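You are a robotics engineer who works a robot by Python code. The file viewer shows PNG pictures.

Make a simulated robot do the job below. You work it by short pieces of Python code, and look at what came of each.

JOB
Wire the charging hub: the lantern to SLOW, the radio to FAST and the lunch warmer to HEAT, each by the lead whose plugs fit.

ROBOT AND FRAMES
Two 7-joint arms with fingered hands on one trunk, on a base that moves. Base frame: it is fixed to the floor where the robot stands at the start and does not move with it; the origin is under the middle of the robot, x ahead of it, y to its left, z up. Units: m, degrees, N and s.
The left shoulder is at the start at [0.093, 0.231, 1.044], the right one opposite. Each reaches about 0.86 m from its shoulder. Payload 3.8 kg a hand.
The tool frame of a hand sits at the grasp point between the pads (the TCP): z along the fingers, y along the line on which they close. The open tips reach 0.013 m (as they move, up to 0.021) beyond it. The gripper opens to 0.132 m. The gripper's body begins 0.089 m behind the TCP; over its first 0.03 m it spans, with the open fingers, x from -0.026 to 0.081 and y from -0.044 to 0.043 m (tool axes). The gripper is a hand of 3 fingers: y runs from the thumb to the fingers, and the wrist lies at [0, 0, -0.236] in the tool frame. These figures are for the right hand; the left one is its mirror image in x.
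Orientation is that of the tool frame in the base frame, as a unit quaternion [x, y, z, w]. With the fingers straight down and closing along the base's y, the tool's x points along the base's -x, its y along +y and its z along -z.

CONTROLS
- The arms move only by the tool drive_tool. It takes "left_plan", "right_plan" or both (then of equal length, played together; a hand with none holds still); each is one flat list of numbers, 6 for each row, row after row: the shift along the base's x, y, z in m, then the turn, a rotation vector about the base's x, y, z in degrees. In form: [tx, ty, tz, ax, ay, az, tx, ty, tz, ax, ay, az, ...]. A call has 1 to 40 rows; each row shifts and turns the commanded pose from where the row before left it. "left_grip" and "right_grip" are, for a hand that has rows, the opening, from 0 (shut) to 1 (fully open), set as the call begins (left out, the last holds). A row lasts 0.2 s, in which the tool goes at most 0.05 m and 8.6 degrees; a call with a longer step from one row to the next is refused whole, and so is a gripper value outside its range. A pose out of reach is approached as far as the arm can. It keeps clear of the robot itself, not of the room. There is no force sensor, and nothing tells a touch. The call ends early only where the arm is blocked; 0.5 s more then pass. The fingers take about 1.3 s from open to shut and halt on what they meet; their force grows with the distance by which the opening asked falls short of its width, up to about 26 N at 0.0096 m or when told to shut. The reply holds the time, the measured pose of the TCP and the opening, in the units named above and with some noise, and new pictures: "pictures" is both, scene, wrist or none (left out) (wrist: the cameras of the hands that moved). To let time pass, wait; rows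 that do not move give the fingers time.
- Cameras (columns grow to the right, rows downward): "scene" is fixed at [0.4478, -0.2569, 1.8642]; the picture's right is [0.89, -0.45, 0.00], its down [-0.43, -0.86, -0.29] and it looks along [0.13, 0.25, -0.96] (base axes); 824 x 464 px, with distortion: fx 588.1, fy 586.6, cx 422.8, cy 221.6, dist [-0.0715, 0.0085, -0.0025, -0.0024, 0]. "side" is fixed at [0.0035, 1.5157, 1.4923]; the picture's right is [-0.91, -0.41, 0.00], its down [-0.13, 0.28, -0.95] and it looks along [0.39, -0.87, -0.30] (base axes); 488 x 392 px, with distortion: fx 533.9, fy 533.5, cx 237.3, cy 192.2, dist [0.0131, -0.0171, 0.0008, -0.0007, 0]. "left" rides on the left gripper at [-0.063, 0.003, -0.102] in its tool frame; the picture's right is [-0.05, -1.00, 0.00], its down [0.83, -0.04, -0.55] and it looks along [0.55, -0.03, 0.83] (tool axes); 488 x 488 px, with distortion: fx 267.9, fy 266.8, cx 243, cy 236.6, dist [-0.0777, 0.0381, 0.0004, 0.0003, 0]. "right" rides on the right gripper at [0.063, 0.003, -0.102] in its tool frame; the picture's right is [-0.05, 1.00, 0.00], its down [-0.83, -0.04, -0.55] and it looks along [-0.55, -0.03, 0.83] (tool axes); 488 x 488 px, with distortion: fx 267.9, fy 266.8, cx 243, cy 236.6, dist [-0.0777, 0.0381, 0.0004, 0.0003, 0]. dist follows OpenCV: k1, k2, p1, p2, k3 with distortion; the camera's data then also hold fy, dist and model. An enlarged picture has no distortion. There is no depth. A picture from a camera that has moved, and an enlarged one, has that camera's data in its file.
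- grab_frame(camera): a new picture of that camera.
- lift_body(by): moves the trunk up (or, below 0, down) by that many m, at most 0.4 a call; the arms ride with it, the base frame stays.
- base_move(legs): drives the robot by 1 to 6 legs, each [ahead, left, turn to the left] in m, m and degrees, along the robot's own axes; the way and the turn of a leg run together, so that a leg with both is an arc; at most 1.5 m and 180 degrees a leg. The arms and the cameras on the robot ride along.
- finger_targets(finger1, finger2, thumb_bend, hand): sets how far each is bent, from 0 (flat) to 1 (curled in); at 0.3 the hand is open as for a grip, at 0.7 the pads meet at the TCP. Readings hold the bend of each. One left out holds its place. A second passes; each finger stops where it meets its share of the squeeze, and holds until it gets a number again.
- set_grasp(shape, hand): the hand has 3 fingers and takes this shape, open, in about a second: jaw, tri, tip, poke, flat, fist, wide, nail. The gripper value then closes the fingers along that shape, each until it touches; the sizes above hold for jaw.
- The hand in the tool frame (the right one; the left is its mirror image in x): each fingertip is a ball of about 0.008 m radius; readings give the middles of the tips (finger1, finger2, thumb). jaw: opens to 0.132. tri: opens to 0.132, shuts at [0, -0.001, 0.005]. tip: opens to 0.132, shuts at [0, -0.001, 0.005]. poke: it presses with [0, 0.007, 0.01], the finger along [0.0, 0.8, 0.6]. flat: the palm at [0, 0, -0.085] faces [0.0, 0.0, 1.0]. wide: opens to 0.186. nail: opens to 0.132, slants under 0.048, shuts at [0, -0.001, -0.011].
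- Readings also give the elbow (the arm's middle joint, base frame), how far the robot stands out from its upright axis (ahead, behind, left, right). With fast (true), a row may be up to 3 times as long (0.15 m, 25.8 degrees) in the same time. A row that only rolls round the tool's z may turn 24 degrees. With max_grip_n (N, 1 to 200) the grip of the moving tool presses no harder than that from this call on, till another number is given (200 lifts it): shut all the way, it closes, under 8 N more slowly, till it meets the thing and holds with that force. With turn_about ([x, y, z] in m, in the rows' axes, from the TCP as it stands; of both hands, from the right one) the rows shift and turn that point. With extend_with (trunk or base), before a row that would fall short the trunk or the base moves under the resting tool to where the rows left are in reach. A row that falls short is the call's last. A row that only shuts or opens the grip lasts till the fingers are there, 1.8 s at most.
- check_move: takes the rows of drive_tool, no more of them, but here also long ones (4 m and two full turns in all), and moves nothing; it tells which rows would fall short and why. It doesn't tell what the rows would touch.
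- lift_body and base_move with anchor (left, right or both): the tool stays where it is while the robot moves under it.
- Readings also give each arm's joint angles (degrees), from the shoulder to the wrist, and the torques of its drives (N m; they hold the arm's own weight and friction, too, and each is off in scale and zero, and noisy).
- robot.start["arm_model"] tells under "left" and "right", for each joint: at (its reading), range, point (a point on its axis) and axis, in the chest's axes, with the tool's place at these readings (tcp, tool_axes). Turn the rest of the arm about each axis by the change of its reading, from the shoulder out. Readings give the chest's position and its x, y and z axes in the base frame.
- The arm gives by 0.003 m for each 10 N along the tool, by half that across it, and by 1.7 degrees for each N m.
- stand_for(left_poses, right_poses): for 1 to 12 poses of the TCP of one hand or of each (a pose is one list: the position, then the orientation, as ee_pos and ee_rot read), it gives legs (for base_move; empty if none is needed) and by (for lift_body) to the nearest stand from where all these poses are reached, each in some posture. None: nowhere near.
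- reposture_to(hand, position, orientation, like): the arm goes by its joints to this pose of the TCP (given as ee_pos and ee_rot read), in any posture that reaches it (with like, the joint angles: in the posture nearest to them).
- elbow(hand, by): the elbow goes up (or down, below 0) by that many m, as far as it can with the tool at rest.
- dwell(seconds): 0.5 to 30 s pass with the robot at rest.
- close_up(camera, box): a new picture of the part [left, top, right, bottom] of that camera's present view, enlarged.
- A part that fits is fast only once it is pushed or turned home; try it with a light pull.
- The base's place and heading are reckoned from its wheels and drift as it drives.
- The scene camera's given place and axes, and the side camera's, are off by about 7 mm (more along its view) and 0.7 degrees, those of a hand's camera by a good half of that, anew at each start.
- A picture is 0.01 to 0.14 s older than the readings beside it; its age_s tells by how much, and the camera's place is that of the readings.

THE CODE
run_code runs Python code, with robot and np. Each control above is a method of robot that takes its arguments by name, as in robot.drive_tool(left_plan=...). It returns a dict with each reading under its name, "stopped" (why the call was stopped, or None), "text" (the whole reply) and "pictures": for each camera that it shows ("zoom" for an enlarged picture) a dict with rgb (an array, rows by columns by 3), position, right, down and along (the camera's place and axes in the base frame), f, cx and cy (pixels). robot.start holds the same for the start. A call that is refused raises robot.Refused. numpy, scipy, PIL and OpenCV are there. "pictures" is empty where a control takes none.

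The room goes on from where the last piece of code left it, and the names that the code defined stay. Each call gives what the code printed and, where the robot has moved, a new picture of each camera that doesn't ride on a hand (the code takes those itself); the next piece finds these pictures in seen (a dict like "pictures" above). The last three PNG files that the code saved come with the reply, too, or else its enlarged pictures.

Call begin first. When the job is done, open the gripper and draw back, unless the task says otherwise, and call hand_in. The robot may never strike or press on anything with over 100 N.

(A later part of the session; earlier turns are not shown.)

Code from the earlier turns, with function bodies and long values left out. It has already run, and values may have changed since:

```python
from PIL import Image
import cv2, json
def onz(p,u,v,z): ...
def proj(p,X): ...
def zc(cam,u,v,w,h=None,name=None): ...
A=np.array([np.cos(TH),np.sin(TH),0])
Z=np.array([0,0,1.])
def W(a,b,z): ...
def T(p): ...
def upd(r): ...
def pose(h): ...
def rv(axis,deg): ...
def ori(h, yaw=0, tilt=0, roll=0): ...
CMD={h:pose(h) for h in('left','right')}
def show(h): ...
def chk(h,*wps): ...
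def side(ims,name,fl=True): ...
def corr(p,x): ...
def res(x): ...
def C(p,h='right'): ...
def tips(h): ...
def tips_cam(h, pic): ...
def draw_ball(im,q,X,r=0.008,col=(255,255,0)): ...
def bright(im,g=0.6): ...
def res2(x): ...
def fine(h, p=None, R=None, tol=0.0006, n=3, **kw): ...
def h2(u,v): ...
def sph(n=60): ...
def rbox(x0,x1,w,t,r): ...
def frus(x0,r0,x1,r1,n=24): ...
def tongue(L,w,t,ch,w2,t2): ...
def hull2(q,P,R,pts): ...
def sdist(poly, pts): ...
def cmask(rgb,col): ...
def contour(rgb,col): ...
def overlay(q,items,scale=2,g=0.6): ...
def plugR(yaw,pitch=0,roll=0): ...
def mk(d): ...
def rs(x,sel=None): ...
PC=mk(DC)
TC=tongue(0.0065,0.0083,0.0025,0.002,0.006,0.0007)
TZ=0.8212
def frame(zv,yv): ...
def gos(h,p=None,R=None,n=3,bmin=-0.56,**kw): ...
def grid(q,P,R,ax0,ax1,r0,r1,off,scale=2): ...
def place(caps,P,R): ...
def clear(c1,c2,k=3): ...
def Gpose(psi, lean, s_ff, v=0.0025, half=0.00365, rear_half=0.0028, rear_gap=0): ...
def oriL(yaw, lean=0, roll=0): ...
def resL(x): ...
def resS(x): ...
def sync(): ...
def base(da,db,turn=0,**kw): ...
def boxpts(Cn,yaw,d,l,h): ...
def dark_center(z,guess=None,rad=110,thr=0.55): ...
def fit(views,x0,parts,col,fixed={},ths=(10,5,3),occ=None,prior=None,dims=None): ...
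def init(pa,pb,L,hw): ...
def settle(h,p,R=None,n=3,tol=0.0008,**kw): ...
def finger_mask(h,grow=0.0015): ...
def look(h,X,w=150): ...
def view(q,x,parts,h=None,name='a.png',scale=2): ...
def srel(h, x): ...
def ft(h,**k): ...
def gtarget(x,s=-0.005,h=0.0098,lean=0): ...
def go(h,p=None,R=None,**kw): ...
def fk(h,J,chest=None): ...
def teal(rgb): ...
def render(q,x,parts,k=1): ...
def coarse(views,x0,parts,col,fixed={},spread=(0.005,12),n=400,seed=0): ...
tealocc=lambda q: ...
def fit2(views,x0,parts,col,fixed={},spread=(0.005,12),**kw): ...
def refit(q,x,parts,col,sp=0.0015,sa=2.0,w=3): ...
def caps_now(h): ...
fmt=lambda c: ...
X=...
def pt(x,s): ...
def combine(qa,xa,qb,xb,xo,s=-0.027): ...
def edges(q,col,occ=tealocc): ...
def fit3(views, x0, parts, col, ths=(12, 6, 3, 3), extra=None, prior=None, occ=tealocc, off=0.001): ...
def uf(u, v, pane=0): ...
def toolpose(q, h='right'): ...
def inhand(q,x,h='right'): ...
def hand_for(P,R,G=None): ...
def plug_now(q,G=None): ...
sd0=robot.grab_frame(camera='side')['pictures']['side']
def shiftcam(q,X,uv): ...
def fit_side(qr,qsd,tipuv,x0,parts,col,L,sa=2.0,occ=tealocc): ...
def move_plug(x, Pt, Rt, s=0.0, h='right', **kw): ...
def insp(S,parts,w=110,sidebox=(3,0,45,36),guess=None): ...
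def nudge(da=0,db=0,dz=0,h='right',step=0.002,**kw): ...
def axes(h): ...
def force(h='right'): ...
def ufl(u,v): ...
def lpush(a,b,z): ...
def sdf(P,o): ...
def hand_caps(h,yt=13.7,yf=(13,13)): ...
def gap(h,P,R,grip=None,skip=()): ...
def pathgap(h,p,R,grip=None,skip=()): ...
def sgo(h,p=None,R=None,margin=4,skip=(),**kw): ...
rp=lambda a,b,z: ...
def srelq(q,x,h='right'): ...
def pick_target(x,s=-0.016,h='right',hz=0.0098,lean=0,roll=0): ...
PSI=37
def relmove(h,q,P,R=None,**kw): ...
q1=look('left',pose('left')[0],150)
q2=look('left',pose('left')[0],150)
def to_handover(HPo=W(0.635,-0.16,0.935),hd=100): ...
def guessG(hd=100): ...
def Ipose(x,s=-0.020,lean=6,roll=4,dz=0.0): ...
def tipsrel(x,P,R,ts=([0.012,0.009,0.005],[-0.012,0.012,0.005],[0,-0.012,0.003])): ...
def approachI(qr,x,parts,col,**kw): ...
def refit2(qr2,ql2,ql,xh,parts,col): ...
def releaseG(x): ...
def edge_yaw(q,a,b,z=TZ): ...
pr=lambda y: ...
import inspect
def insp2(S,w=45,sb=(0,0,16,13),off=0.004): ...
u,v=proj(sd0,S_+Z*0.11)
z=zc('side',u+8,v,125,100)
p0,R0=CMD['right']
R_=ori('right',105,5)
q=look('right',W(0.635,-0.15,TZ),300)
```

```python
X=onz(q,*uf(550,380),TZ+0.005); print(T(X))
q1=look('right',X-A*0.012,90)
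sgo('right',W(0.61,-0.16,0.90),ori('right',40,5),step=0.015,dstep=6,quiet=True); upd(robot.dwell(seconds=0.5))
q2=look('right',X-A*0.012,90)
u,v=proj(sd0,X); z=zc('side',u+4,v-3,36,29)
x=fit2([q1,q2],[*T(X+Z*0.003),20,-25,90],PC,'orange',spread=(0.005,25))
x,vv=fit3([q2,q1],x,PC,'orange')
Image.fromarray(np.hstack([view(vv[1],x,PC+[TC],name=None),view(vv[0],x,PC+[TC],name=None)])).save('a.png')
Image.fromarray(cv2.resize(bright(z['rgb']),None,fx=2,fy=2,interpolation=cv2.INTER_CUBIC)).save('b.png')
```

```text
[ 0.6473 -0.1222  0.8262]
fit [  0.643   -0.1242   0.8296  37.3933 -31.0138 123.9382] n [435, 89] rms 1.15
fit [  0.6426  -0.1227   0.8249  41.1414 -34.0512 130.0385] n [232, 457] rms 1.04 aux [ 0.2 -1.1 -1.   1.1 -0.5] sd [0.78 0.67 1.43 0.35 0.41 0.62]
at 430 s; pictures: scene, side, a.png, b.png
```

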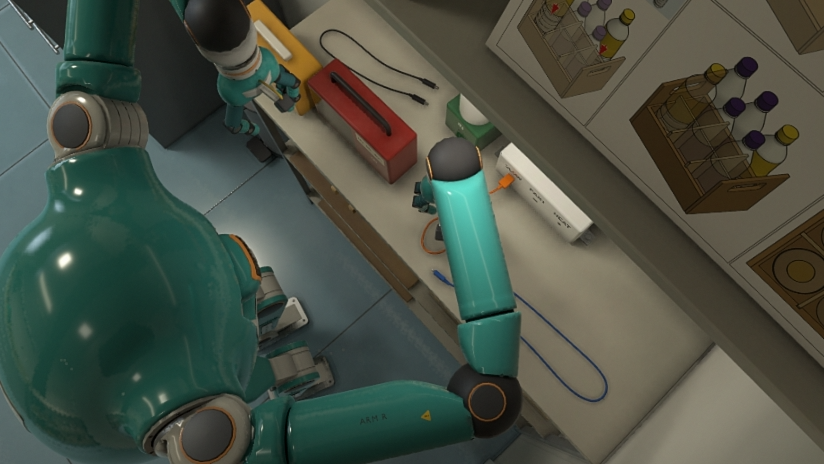

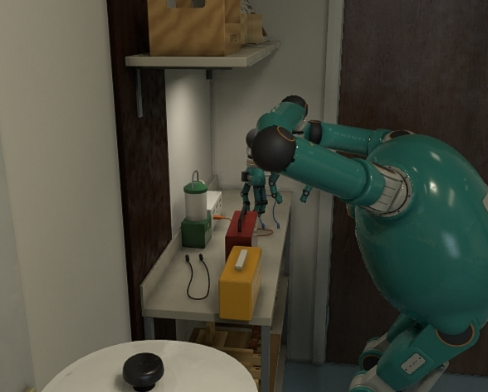

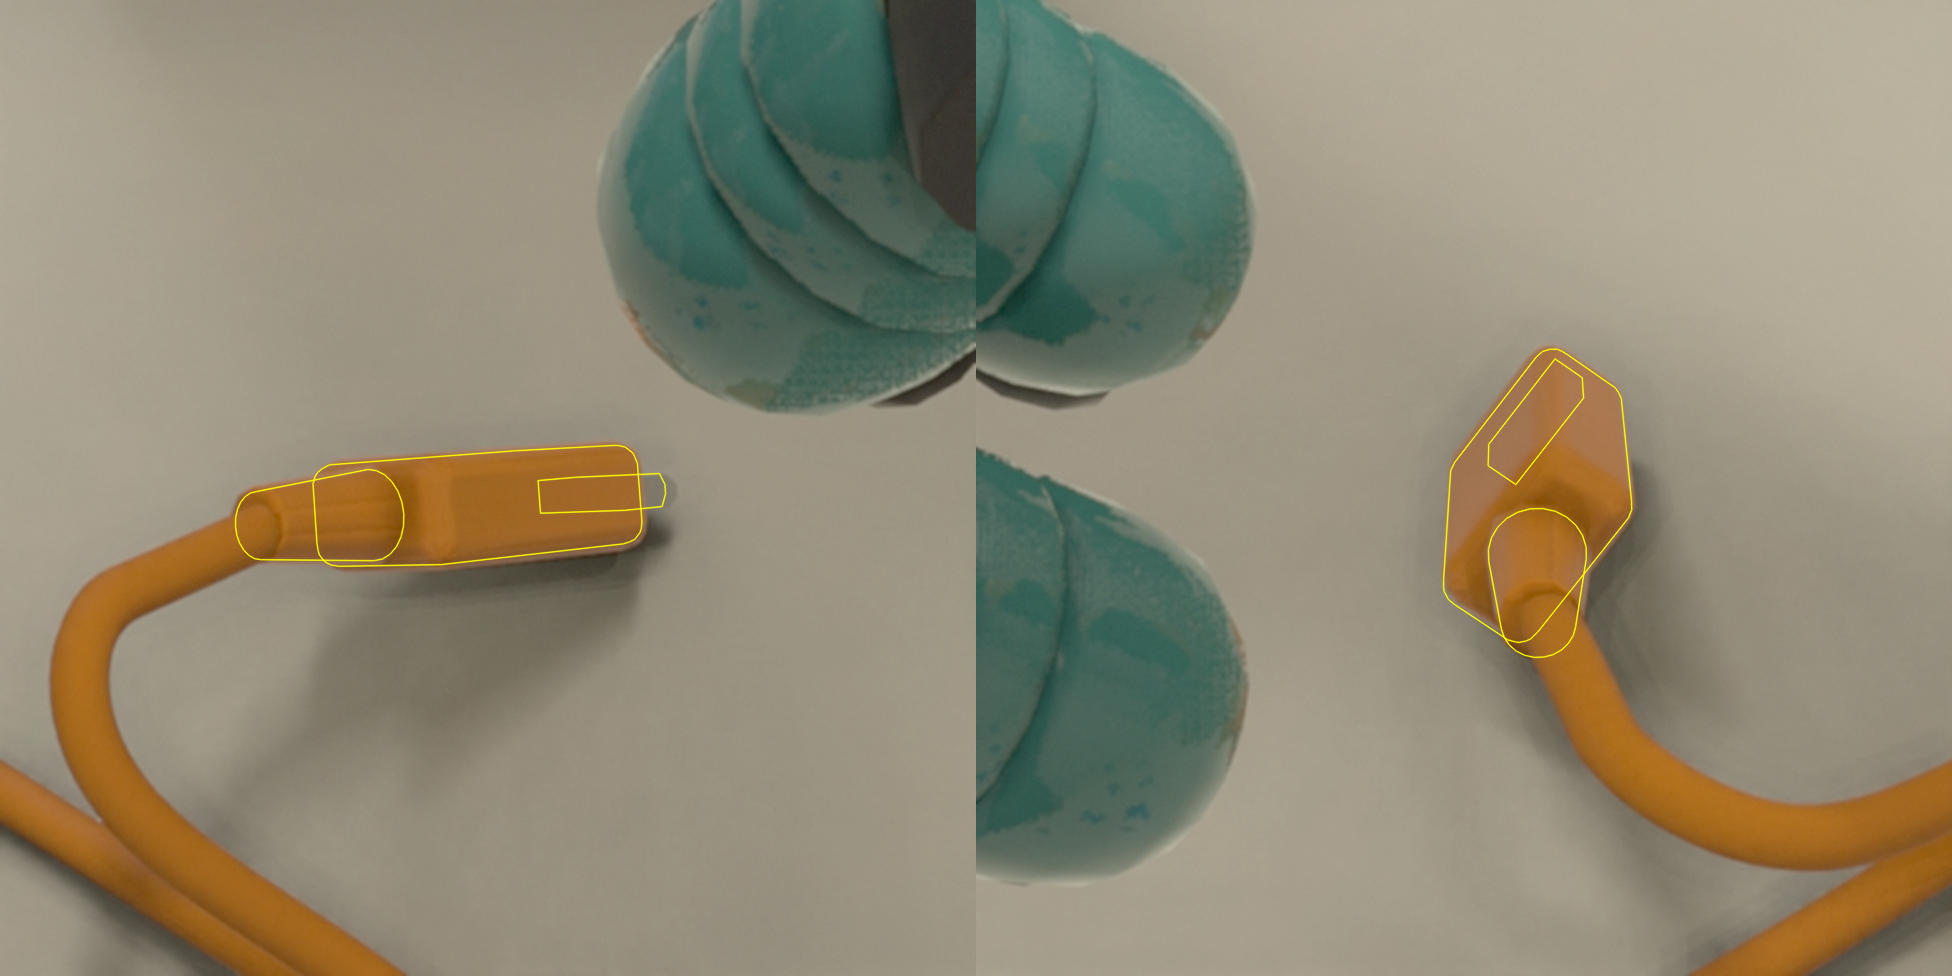

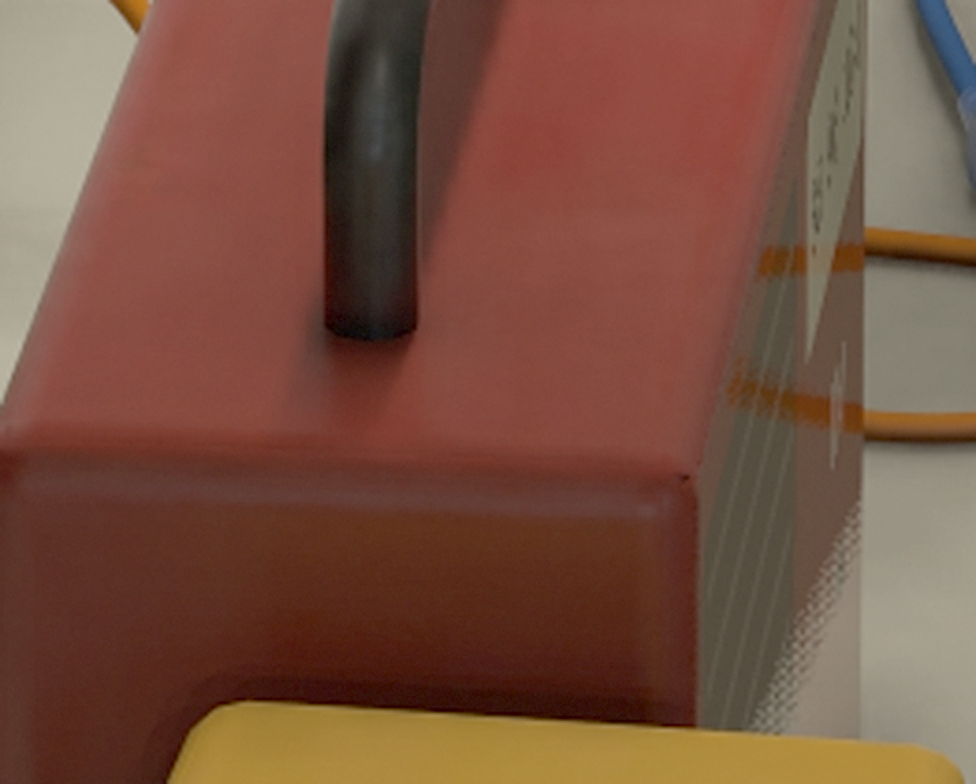

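```python
xO=x.copy(); xO[2]=0.8267
sgo('right',W(0.59,-0.25,0.96),ori('right',70,0),step=0.025,quiet=True)
sgo('right',W(0.56,-0.36,0.96),ori('right',95,0),step=0.025,quiet=True)
Rg=oriL(xO[3]-PSI); c=pt(xO,-0.007); print(T(c))
c[2]+=0.003; tgt=c-Rg@np.array([0.006,-0.0003,0.0045])
wps=[(W(0.56,-0.02,1.05),oriL(60)),(W(0.61,-0.125,1.0),oriL(25)),(tgt+Z*0.07,Rg),(tgt,Rg)]
c_=chk('left',*wps); print(c_['text'][:400])
print([gap('left',p,R,0.3)[:2] for p,R in wps])
```

```text
[ 0.6383 -0.1265  0.8306]
left hand would fall short: row 3, 4 (row 3: joint 7 at its end (1 is at the shoulder); short by 0.02 m and 5.0 degrees; another posture of the arm reaches the last pose; with extend_with the robot looks for a place from which the rows are in reach)
left fingertips at the last pose, as now bent (base frame): [[0.642, 0.006, 0.834], [0.664, 0.014, 0.834], [0.632, 0.069, 0.835]]
left hand would fall short: row 3, 4 (row 3: joint 7 at its end (1 is at the shoulder); short by 0.02 m and 5.0 degrees; another posture of the arm reaches the last pose; with extend_with the robot looks for a place from which the rows are in reach)
left fingertips at the last pose, as now bent (base frame): [[0.642, 0.006, 0.834], [0.664, 0.014, 0.834], [0.632, 0.069, 0.835]]
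[[(45.0, 'shelf', 'wrist'), (51.9, 'rhandle', 'f20')], [(61.9, 'rhandle', 'th1'), (68.0, 'radio', 'th0')], [(21.7, 'radio', 'thj'), (41.3, 'rhandle', 'thj')], [(3.0, 'table', 'th0'), (17.4, 'radio', 'thj')]]
at 433 s; pictures: scene, side
```

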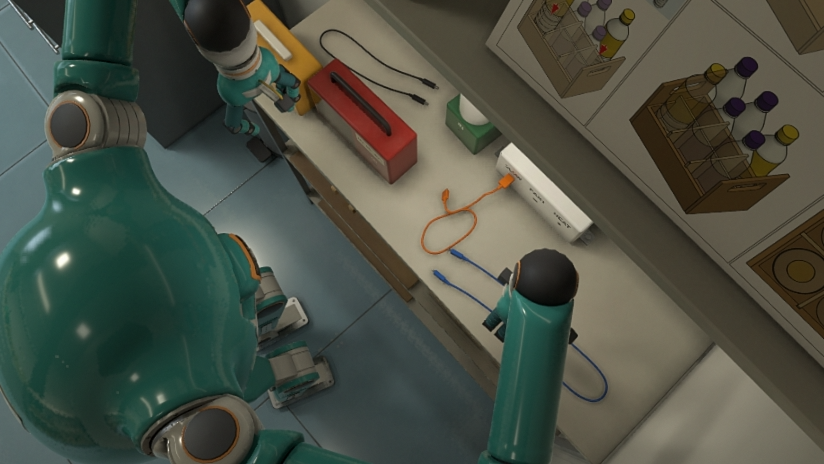

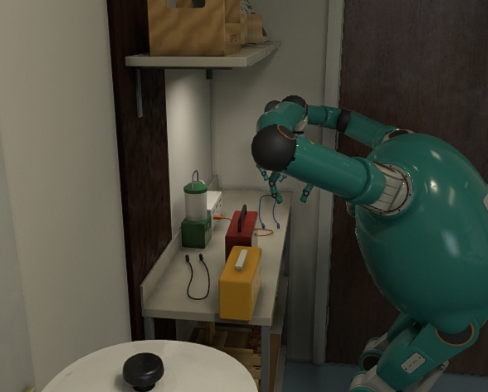

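```python
for yw in (12,15,18,21):
    Rg=oriL(yw); tgt=c-Rg@np.array([0.006,-0.0003,0.0045])
    wps=[(W(0.56,-0.02,1.05),oriL(60)),(W(0.61,-0.125,1.0),oriL(30)),(tgt+Z*0.07,Rg),(tgt-Z*0.004,Rg)]
    c_=chk('left',*wps)
    if 'every row' in c_['text']: break
print(yw)
ft('left',finger1=0.5,finger2=0.58,thumb_bend=0.58)
for p,R in wps[:3]: sgo('left',p,R,step=0.025,dstep=6,quiet=True)
ft('left',finger1=0.3)
sgo('left',tgt+Z*0.022,Rg,step=0.012); upd(robot.dwell(seconds=0.5))
ql=look('left',pt(xO,-0.012),130)
x,vv=fit3([ql,q1,q2],xO,PC,'orange',off=0.002)
view(vv[0],x,PC+[TC])
```

```text
every row is in reach
left fingertips at the last pose, as now bent (base frame): [[0.647, 0.005, 0.83], [0.668, 0.016, 0.83], [0.629, 0.067, 0.831]]
12
left tips [[-0.0112, 0.0405, 0.0051], [0.0119, 0.0293, 0.0052], [0.0001, -0.0308, 0.0042]] bend [0.5, 0.57, 0.57] 0.0567
left tips [[-0.0117, 0.0533, 0.0057], [0.0119, 0.0293, 0.0052], [0.0003, -0.0298, 0.0045]] bend [0.42, 0.57, 0.57] 0.0707
left T [ 0.6329 -0.1288  0.8605] err mm [ 0.5 -0.7  0.4] rot err [0.2 0.2 0.2] open 0.0817 J [113.1, 37.8, -79.7, 85.5, -86.1, 85.3, -170.6] elbow [0.588 0.165 1.121] stopped None
fit [  0.6432  -0.1239   0.8256  41.5899 -34.271  130.4364] n [361, 456, 233] rms 1.08 aux [ 0.9 -1.1 -1.9  0.9 -1.1  0.8  0.4 -0.2  0.9] sd [0.71 0.18 1.41 0.22 0.29 0.57]
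at 442 s; pictures: scene, side, a.png
```

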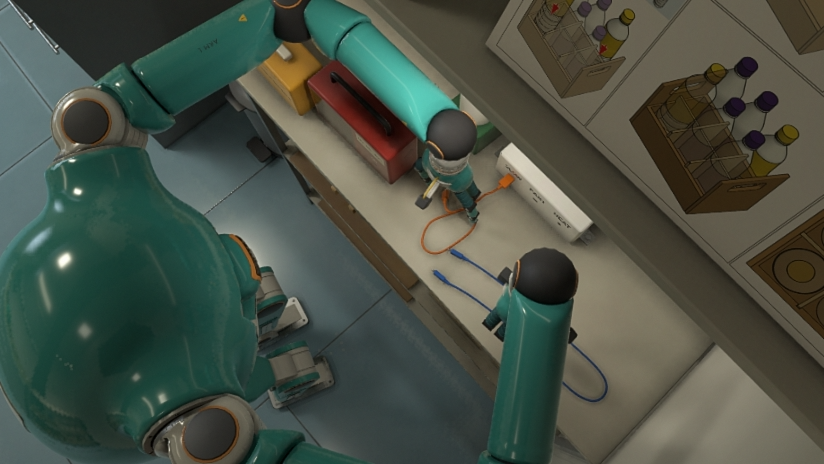

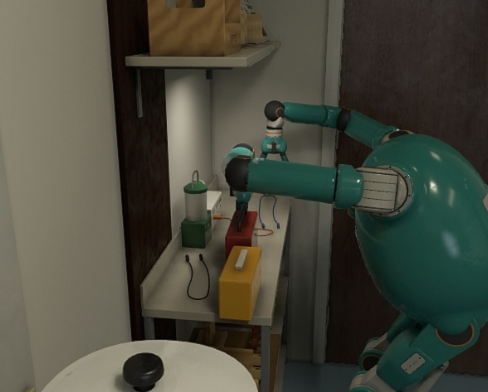

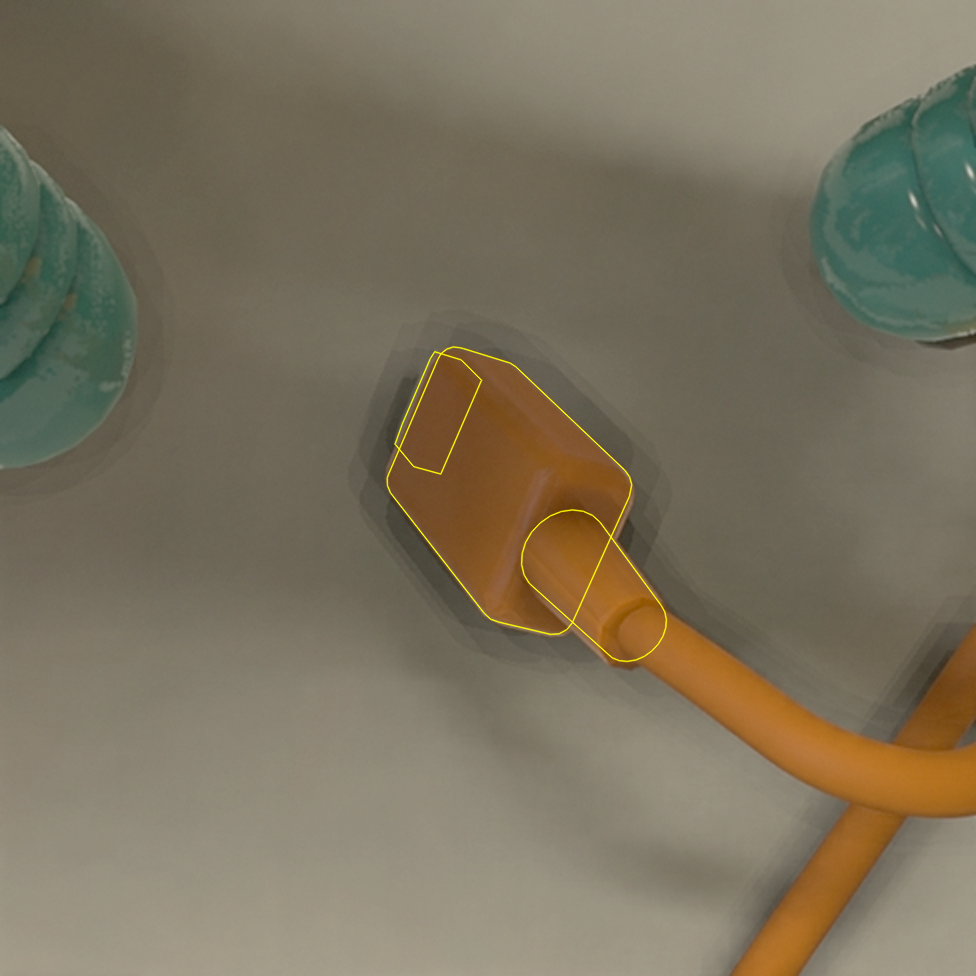

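```python
x[2]=0.8262; c=pt(x,-0.008)+Z*0.0028; print(T(c),c[2]-TZ)
tgt=c-Rg@np.array([0.006,-0.0003,0.0045])
ft('left',finger2=0.6,thumb_bend=0.6)
relmove('left',ql,tgt,step=0.004,max_grip_n=10)
ft('left',finger2=0.73,thumb_bend=0.72); upd(robot.dwell(seconds=0.5))
ql=look('left',pt(x,-0.012),150)
x1=fit2([ql],x,PC,'orange',spread=(0.002,15)); view(ql,x1,PC+[TC]); print(srelq(ql,x1,'left'))
```

```text
[ 0.6382 -0.1283  0.8335] 0.012304859705449367
left tips [[-0.0125, 0.0742, 0.0049], [0.0122, 0.0252, 0.0047], [-0.0004, -0.026, 0.0035]] bend [0.3, 0.6, 0.6] 0.0849
left T [ 0.6304 -0.1305  0.8383] err mm [-0.8 -2.4 -0.2] rot err [0.2 0.2 0.2] open 0.0849 J [111.4, 37.0, -80.7, 85.8, -87.8, 83.6, -170.0] elbow [0.59  0.166 1.111] stopped None
left tips [[-0.0125, 0.0742, 0.0049], [0.0116, 0.0125, 0.0042], [0.0001, -0.0078, 0.0034]] bend [0.3, 0.68, 0.7] 0.0667
fit [  0.6429  -0.1236   0.8249  53.5634 -26.7463 106.0428] n [233] rms 1.15
[[-67.071  -12.0206  46.1921]
 [-13.8386   4.4561   9.8887]
 [-12.3606   1.7433 -11.3291]]
at 446 s; pictures: scene, side, a.png
```

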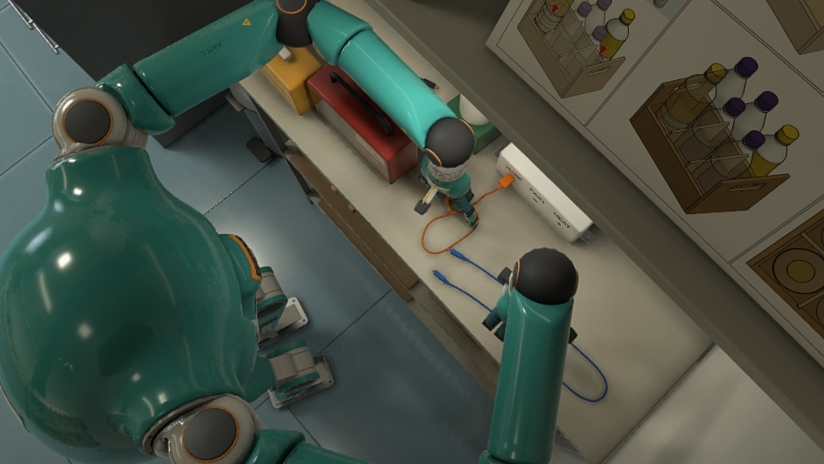

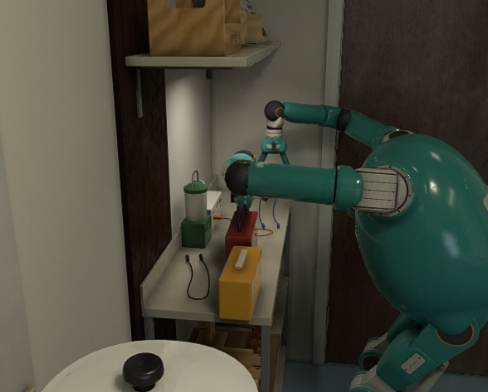

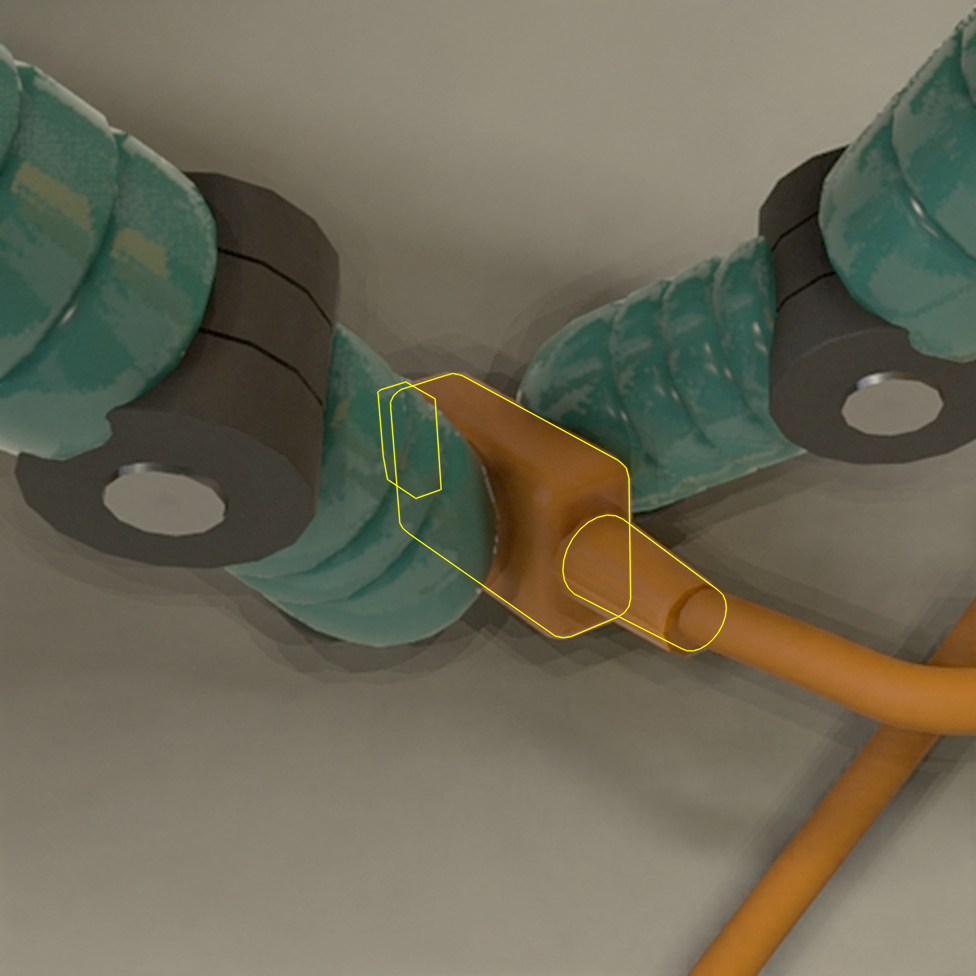

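```python
p0,R0=CMD['left']
sgo('left',p0+Z*0.015,step=0.005,margin=0,quiet=True)
ft('left',finger1=0.45)
Rg=oriL(60); c=W(0.645,-0.15,TZ+0.027); tgt=c-Rg@np.array([0.006,-0.0003,0.0045])
sgo('left',tgt,Rg,step=0.008,dstep=4,quiet=True); upd(robot.dwell(seconds=0.5))
ql=look('left',c-plugR(100)[:,0]*0.005,170); im1=view(ql,None,None,name=None)
relmove('left',ql,tgt-Z*(0.027-0.0092),step=0.003); upd(robot.dwell(seconds=0.5))
ql=look('left',c-Z*0.02-plugR(100)[:,0]*0.005,170)
x1=fit2([ql],[*T(c+plugR(100)[:,0]*0.013-Z*0.0205),100,-5,95],PC,'orange',spread=(0.003,12)); print(srelq(ql,x1,'left'))
Image.fromarray(np.hstack([im1,view(ql,x1,PC+[TC],name=None)])).save('a.png')
```

```text
left tips [[-0.0117, 0.0665, 0.0073], [0.0124, 0.0116, 0.0053], [0.0, -0.0053, 0.0039]] bend [0.34, 0.68, 0.7] 0.0577
left T [ 0.64   -0.1551  0.8358] err mm [-1.9 -1.9  0.6] rot err [-0.1  0.2  0.1] open 0.0601 J [112.2, 32.3, -80.9, 78.1, -87.6, 83.6, -125.0] elbow [0.585 0.138 1.105] stopped None
fit [ 0.6423 -0.1431  0.8333 98.3853  0.1301 91.4421] n [213] rms 1.38
[[-60.8857  -3.2924  40.7042]
 [ -8.5463  -1.4894  12.7932]
 [ -6.7075  -0.5305  -8.5984]]
at 454 s; pictures: scene, side, a.png
```

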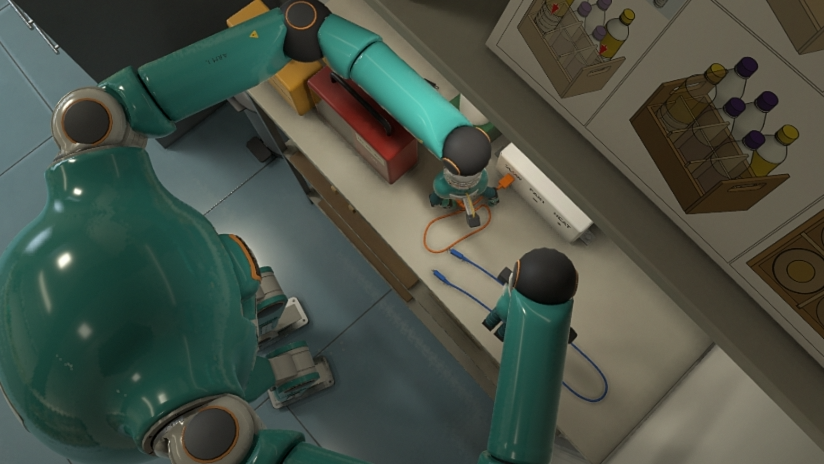

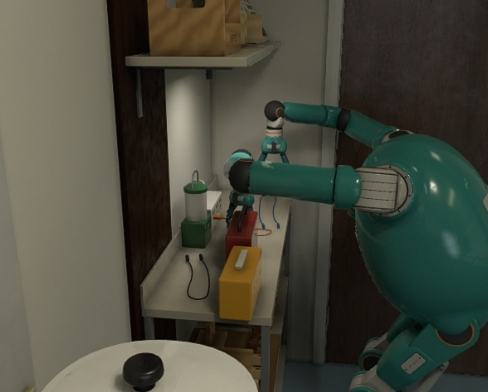

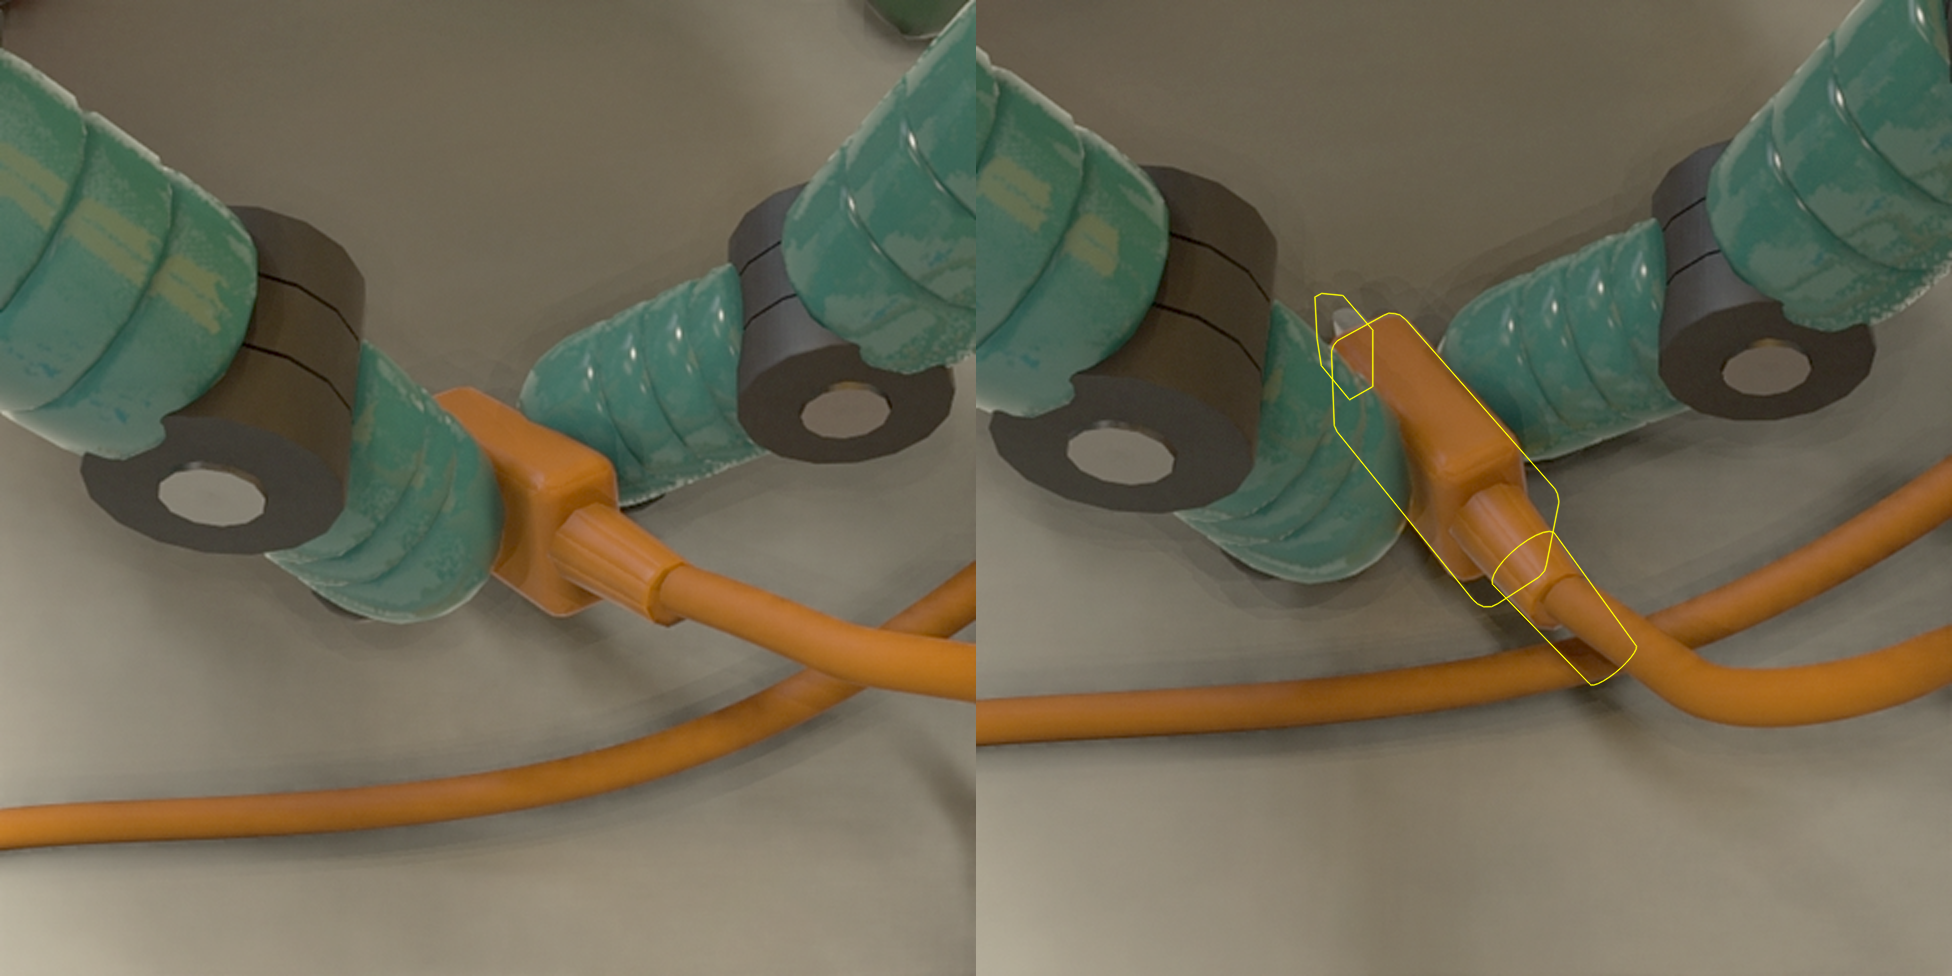

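```python
x1=fit2([ql],[0.641,-0.14,TZ+0.0067,97,-7,93],PC,'orange',fixed={2:TZ+0.0067},spread=(0.002,6)); print(srelq(ql,x1,'left'))
view(ql,x1,PC+[TC])
```

```text
fit [  0.6439  -0.141    0.8279  92.4629 -16.2256  94.8328] n [242] rms 1.34
[[-56.3036 -11.6075  46.0733]
 [ -9.8156   1.8066  11.713 ]
 [-10.5985   1.3314  -9.7593]]
at 454 s; pictures: a.png
```

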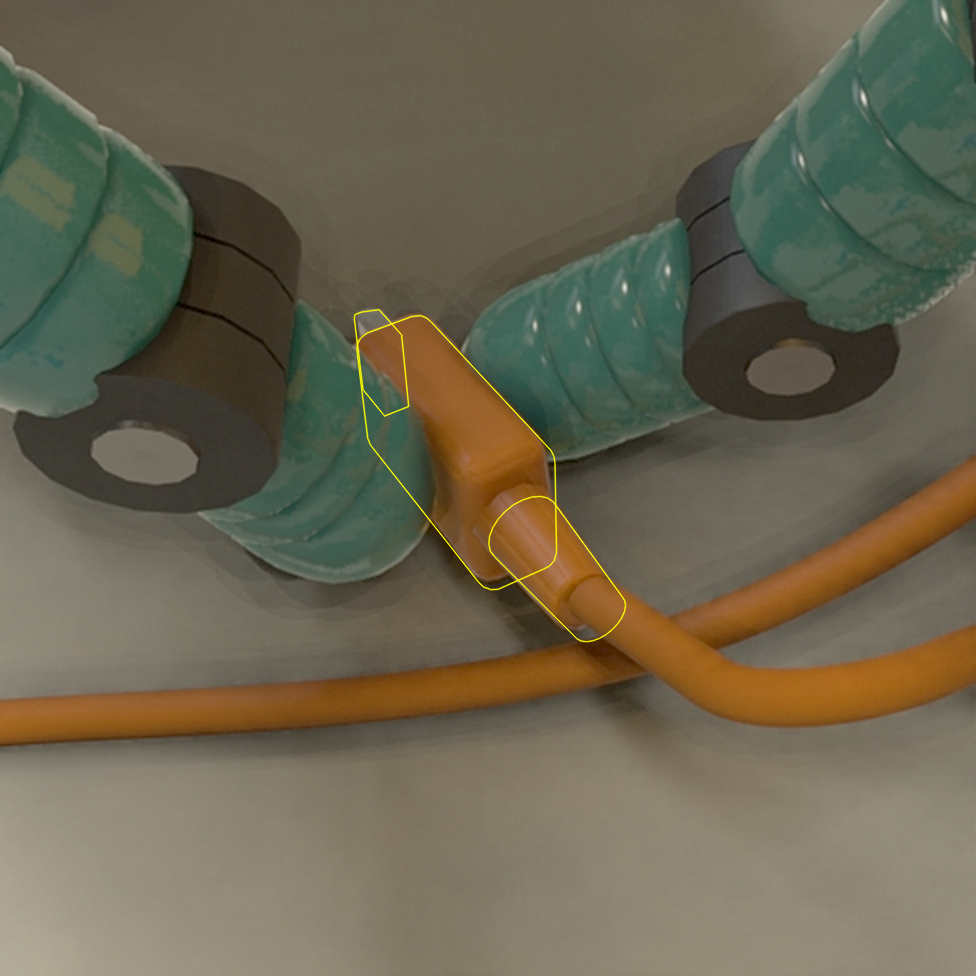

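```python
nudge(dz=-1.5,h='left'); nudge(db=-6,h='left'); upd(robot.dwell(seconds=0.5)); show('left')
ql=look('left',pt(x1,-0.016),150)
x1=fit2([ql],[0.644,-0.146,TZ+0.0067,94,-7,93],PC,'orange',fixed={2:TZ+0.0067},spread=(0.002,6)); print(srelq(ql,x1,'left'))
view(ql,x1,PC+[TC])
```

```text
left T [ 0.6416 -0.16    0.8356] err mm [-0.2 -0.8  1.9] rot err [-0.1  0.2  0.1] open 0.051 J [112.2, 31.1, -80.9, 76.4, -87.6, 83.5, -125.6] elbow [0.585 0.131 1.103] stopped None
fit [  0.6432  -0.1469   0.8279 104.4744 -11.861  107.9611] n [195] rms 1.05
[[-62.4225  -2.5264  33.7169]
 [-11.762    3.1709  11.4666]
 [-10.9399   0.4707  -7.4462]]
at 456 s; pictures: scene, side, a.png
```

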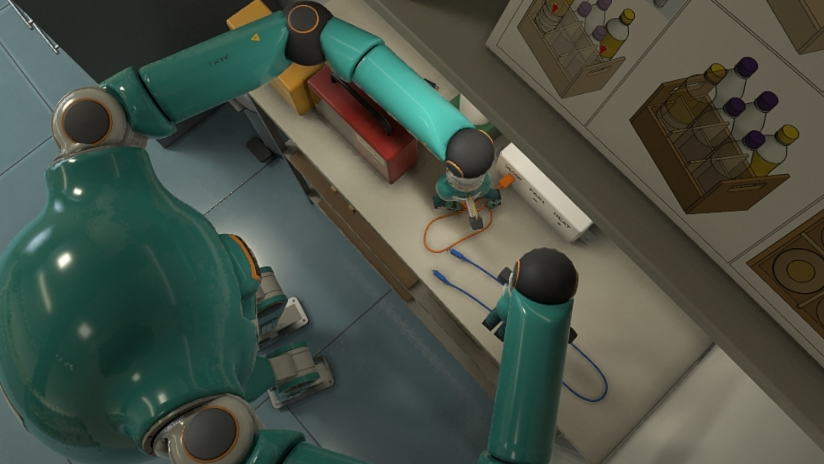

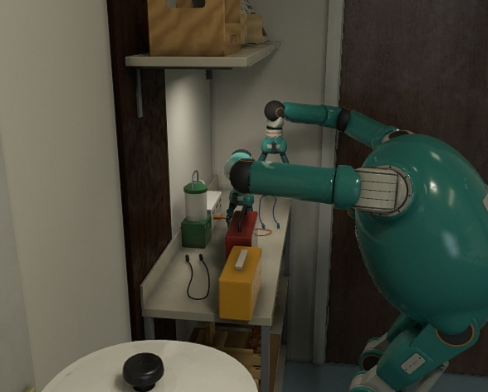

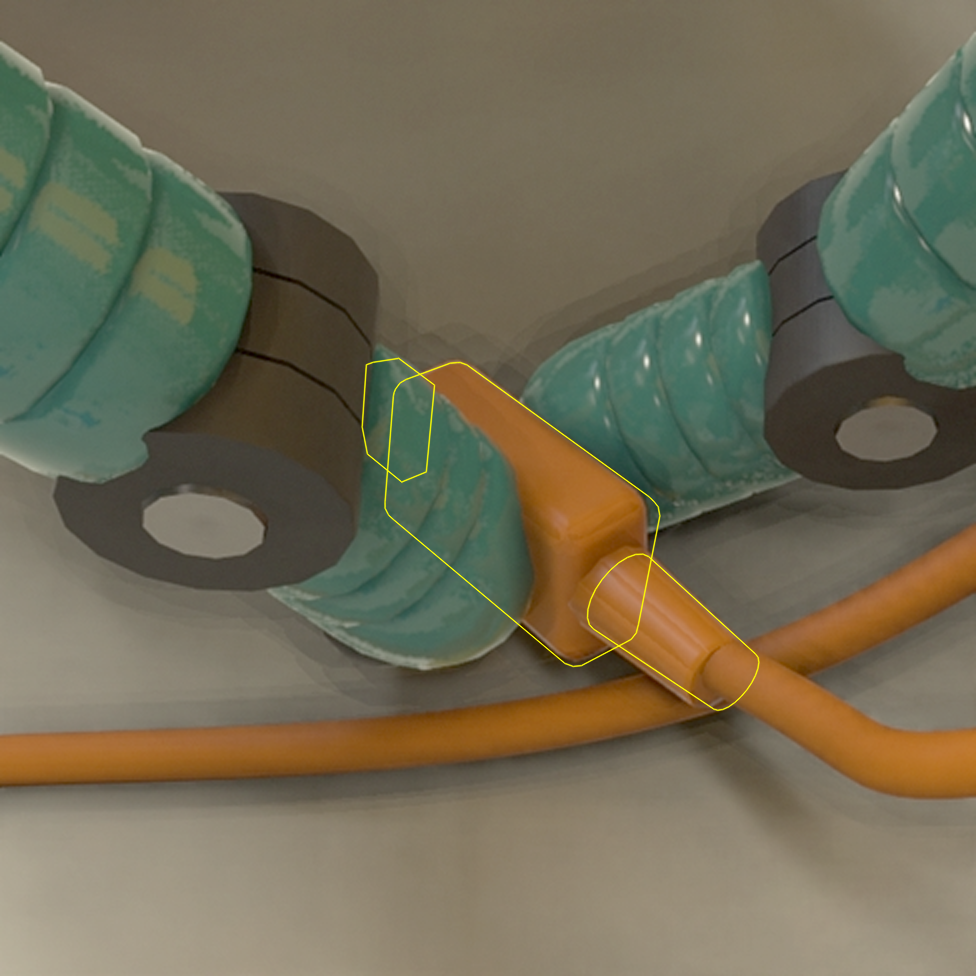

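```python
go('left',CMD['left'][0]+Z*0.02,step=0.005,quiet=True)
ft('left',finger1=0.45)
ql,qr=to_handover()
x=coarse([ql,qr],np.array(guessG())+[0,0.006,0,0,-14,0],PC,'orange',spread=(0.003,6)); x,vv=fit3([qr,ql],x,PC,'orange',off=0.0015)
print(srelq(vv[1],x,'left'))
Image.fromarray(np.hstack([view(vv[1],x,PC+[TC],name=None),view(vv[0],x,PC+[TC],name=None)])).save('a.png')
```

```text
left tips [[-0.0121, 0.0509, 0.0063], [0.0116, 0.0077, 0.0042], [-0.0001, -0.0064, 0.003]] bend [0.44, 0.7, 0.71] 0.0437
every row is in reach
right fingertips at the last pose, as now bent (base frame): [[0.63, -0.065, 0.905], [0.617, -0.045, 0.905], [0.623, -0.056, 0.956]]
right T [ 0.5842 -0.2161  0.9328] err mm [-0.8 -1.1  2.8] rot err [-0.2 -0.2 -0. ] open 0.0303 J [39.7, 61.3, -42.0, 137.7, -31.0, -39.0, -99.1] elbow [ 0.179 -0.524  0.918] stopped None
fit [  0.6361  -0.1491   0.93   103.8779 -17.5691  99.3162] n [196, 233] rms 1.15 aux [0.3 0.3 0.3 0.7 0. ] sd [1.03 1.15 0.16 0.35 0.36 1.61]
[[-51.2373 -11.3064  27.3285]
 [ -8.5241   0.298   11.6087]
 [ -9.4982   0.0722  -6.5111]]
at 471 s; pictures: scene, side, a.png
```

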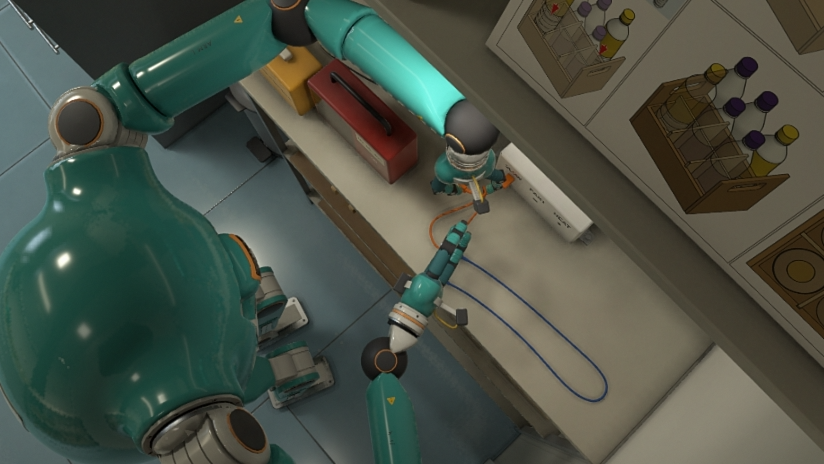

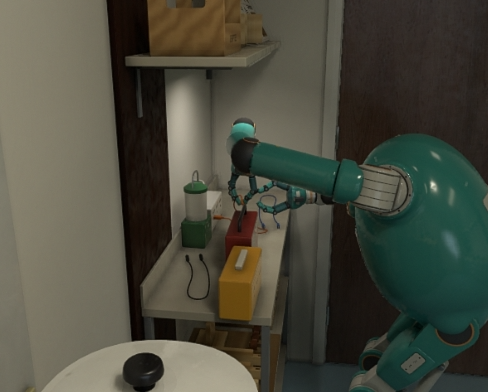

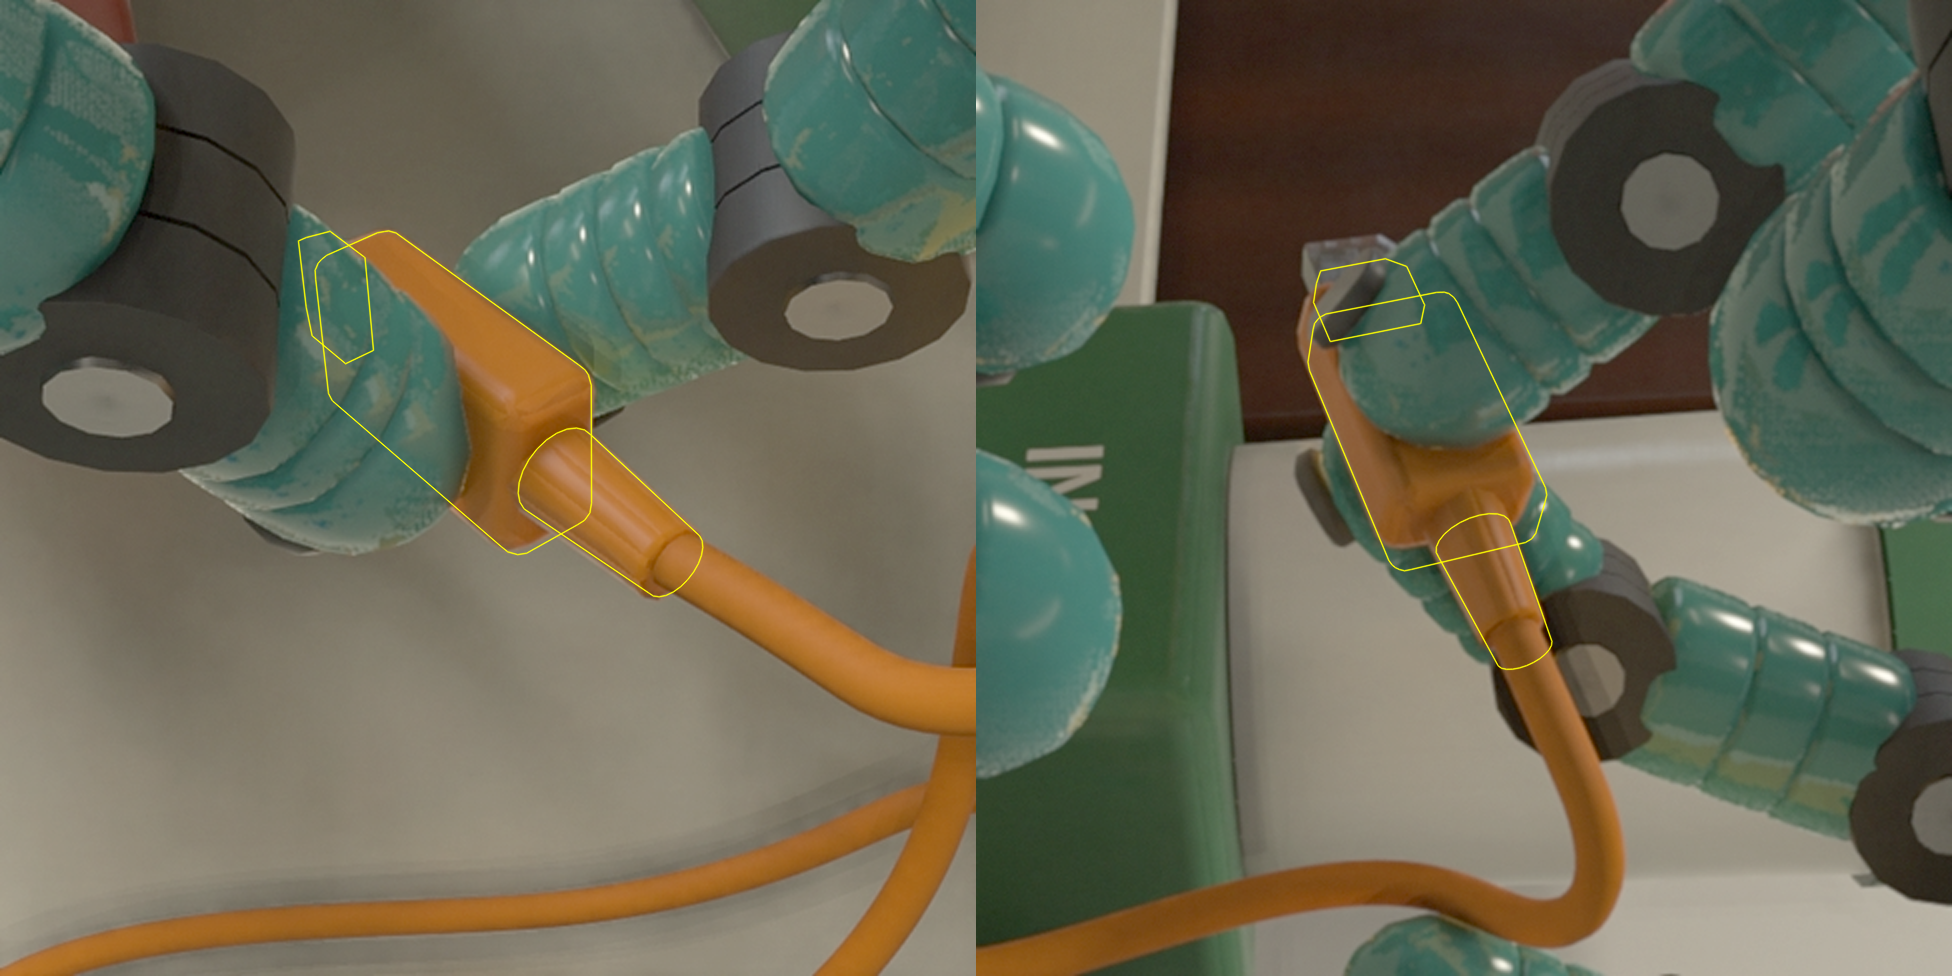

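```python
x0=x.copy(); x0[:3]=T(pt(x,0.002))
x,vv=fit3([qr,ql],x0,PC,'orange',off=0.0015,ths=(6,4,3,3),extra=[(0,(0.0065,0,0),uf(1348,243,1))])
print(srelq(vv[1],x,'left'))
Image.fromarray(np.hstack([view(vv[1],x,PC+[TC],name=None),view(vv[0],x,PC+[TC],name=None)])).save('a.png')
def Ipose2(x,sf=-0.0085,lean=14,psi=0,roll=4,dzr=0.002,w=0.0065):
    # front finger ball at s=sf; rear ball dzr below the axis (plug z is down when in use)
    P,R=W(*x[:3]),plugR(*x[3:6])
    Rl=rv([0,0,1],-psi)@np.diag([-1,-1,1.])@rv([0,1,0],-lean)@rv([1,0,0],-roll)
    yb=(w+0.0072)
    f=Rl@np.array([-0.012,yb,0.005]); r=Rl@np.array([0.012,yb-0.003,0.005]); t=Rl@np.array([0,-yb,0.004])
    o=np.array([sf-f[0],-(f[1]+t[1])/2,dzr-r[2]])
    return P+R@o,R@Rl,np.array([f,t,r])+o
cl=caps_now('left')
for psi in (0,5,10):
    Pi,Ri,b=Ipose2(x,psi=psi); print(psi,(b*1000).round(1).tolist())
    for y in (13.7,23): print('   ',clear(cl,place(hand_caps('right',y,(y,y)),Pi,Ri)))
print((Ipose(x,s=-0.0195,lean=12,dz=0.0003)[1].T@Ipose2(x,lean=12)[1]).round(3))
```

```text
fit [  0.6346  -0.1476   0.9295 104.4685 -16.7425  96.6505] n [211, 176] rms 1.15 aux [-0.5  0.5 -0.6  0.7 -0.7] sd [0.92 1.07 0.11 0.34 0.28 1.97]
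[[-52.8789 -12.6975  26.684 ]
 [ -9.836   -0.8948  12.0488]
 [-10.5941  -0.2111  -6.0699]]
0 [[-8.5, -13.7, -4.0], [-19.9, 13.7, -0.2], [-31.7, -10.7, 2.0]]
    [(np.float64(-5.1), 'th0', 'f20'), (np.float64(-4.4), 'th1', 'th1'), (np.float64(-4.3), 'th1', 'th0')]
    [(np.float64(-2.3), 'th1', 'th1'), (np.float64(-1.5), 'th1', 'th0'), (np.float64(0.0), 'th0', 'th0')]
5 [[-8.5, -14.1, -4.0], [-17.5, 14.1, -0.2], [-31.4, -9.1, 2.0]]
    [(np.float64(-7.7), 'th1', 'th1'), (np.float64(-7.1), 'th1', 'th0'), (np.float64(-5.6), 'th0', 'th0')]
    [(np.float64(-5.8), 'th1', 'th1'), (np.float64(-5.1), 'th2', 'thj'), (np.float64(-4.4), 'thj', 'thj')]
10 [[-8.5, -14.5, -4.0], [-15.0, 14.5, -0.2], [-30.9, -7.5, 2.0]]
    [(np.float64(-11.0), 'th1', 'th1'), (np.float64(-9.9), 'thj', 'thj'), (np.float64(-9.8), 'th1', 'th0')]
    [(np.float64(-9.9), 'th2', 'thj'), (np.float64(-9.5), 'thj', 'th1'), (np.float64(-9.4), 'thj', 'thj')]
[[ 1. -0.  0.]
 [-0.  1. -0.]
 [ 0. -0.  1.]]
at 471 s; pictures: a.png
```

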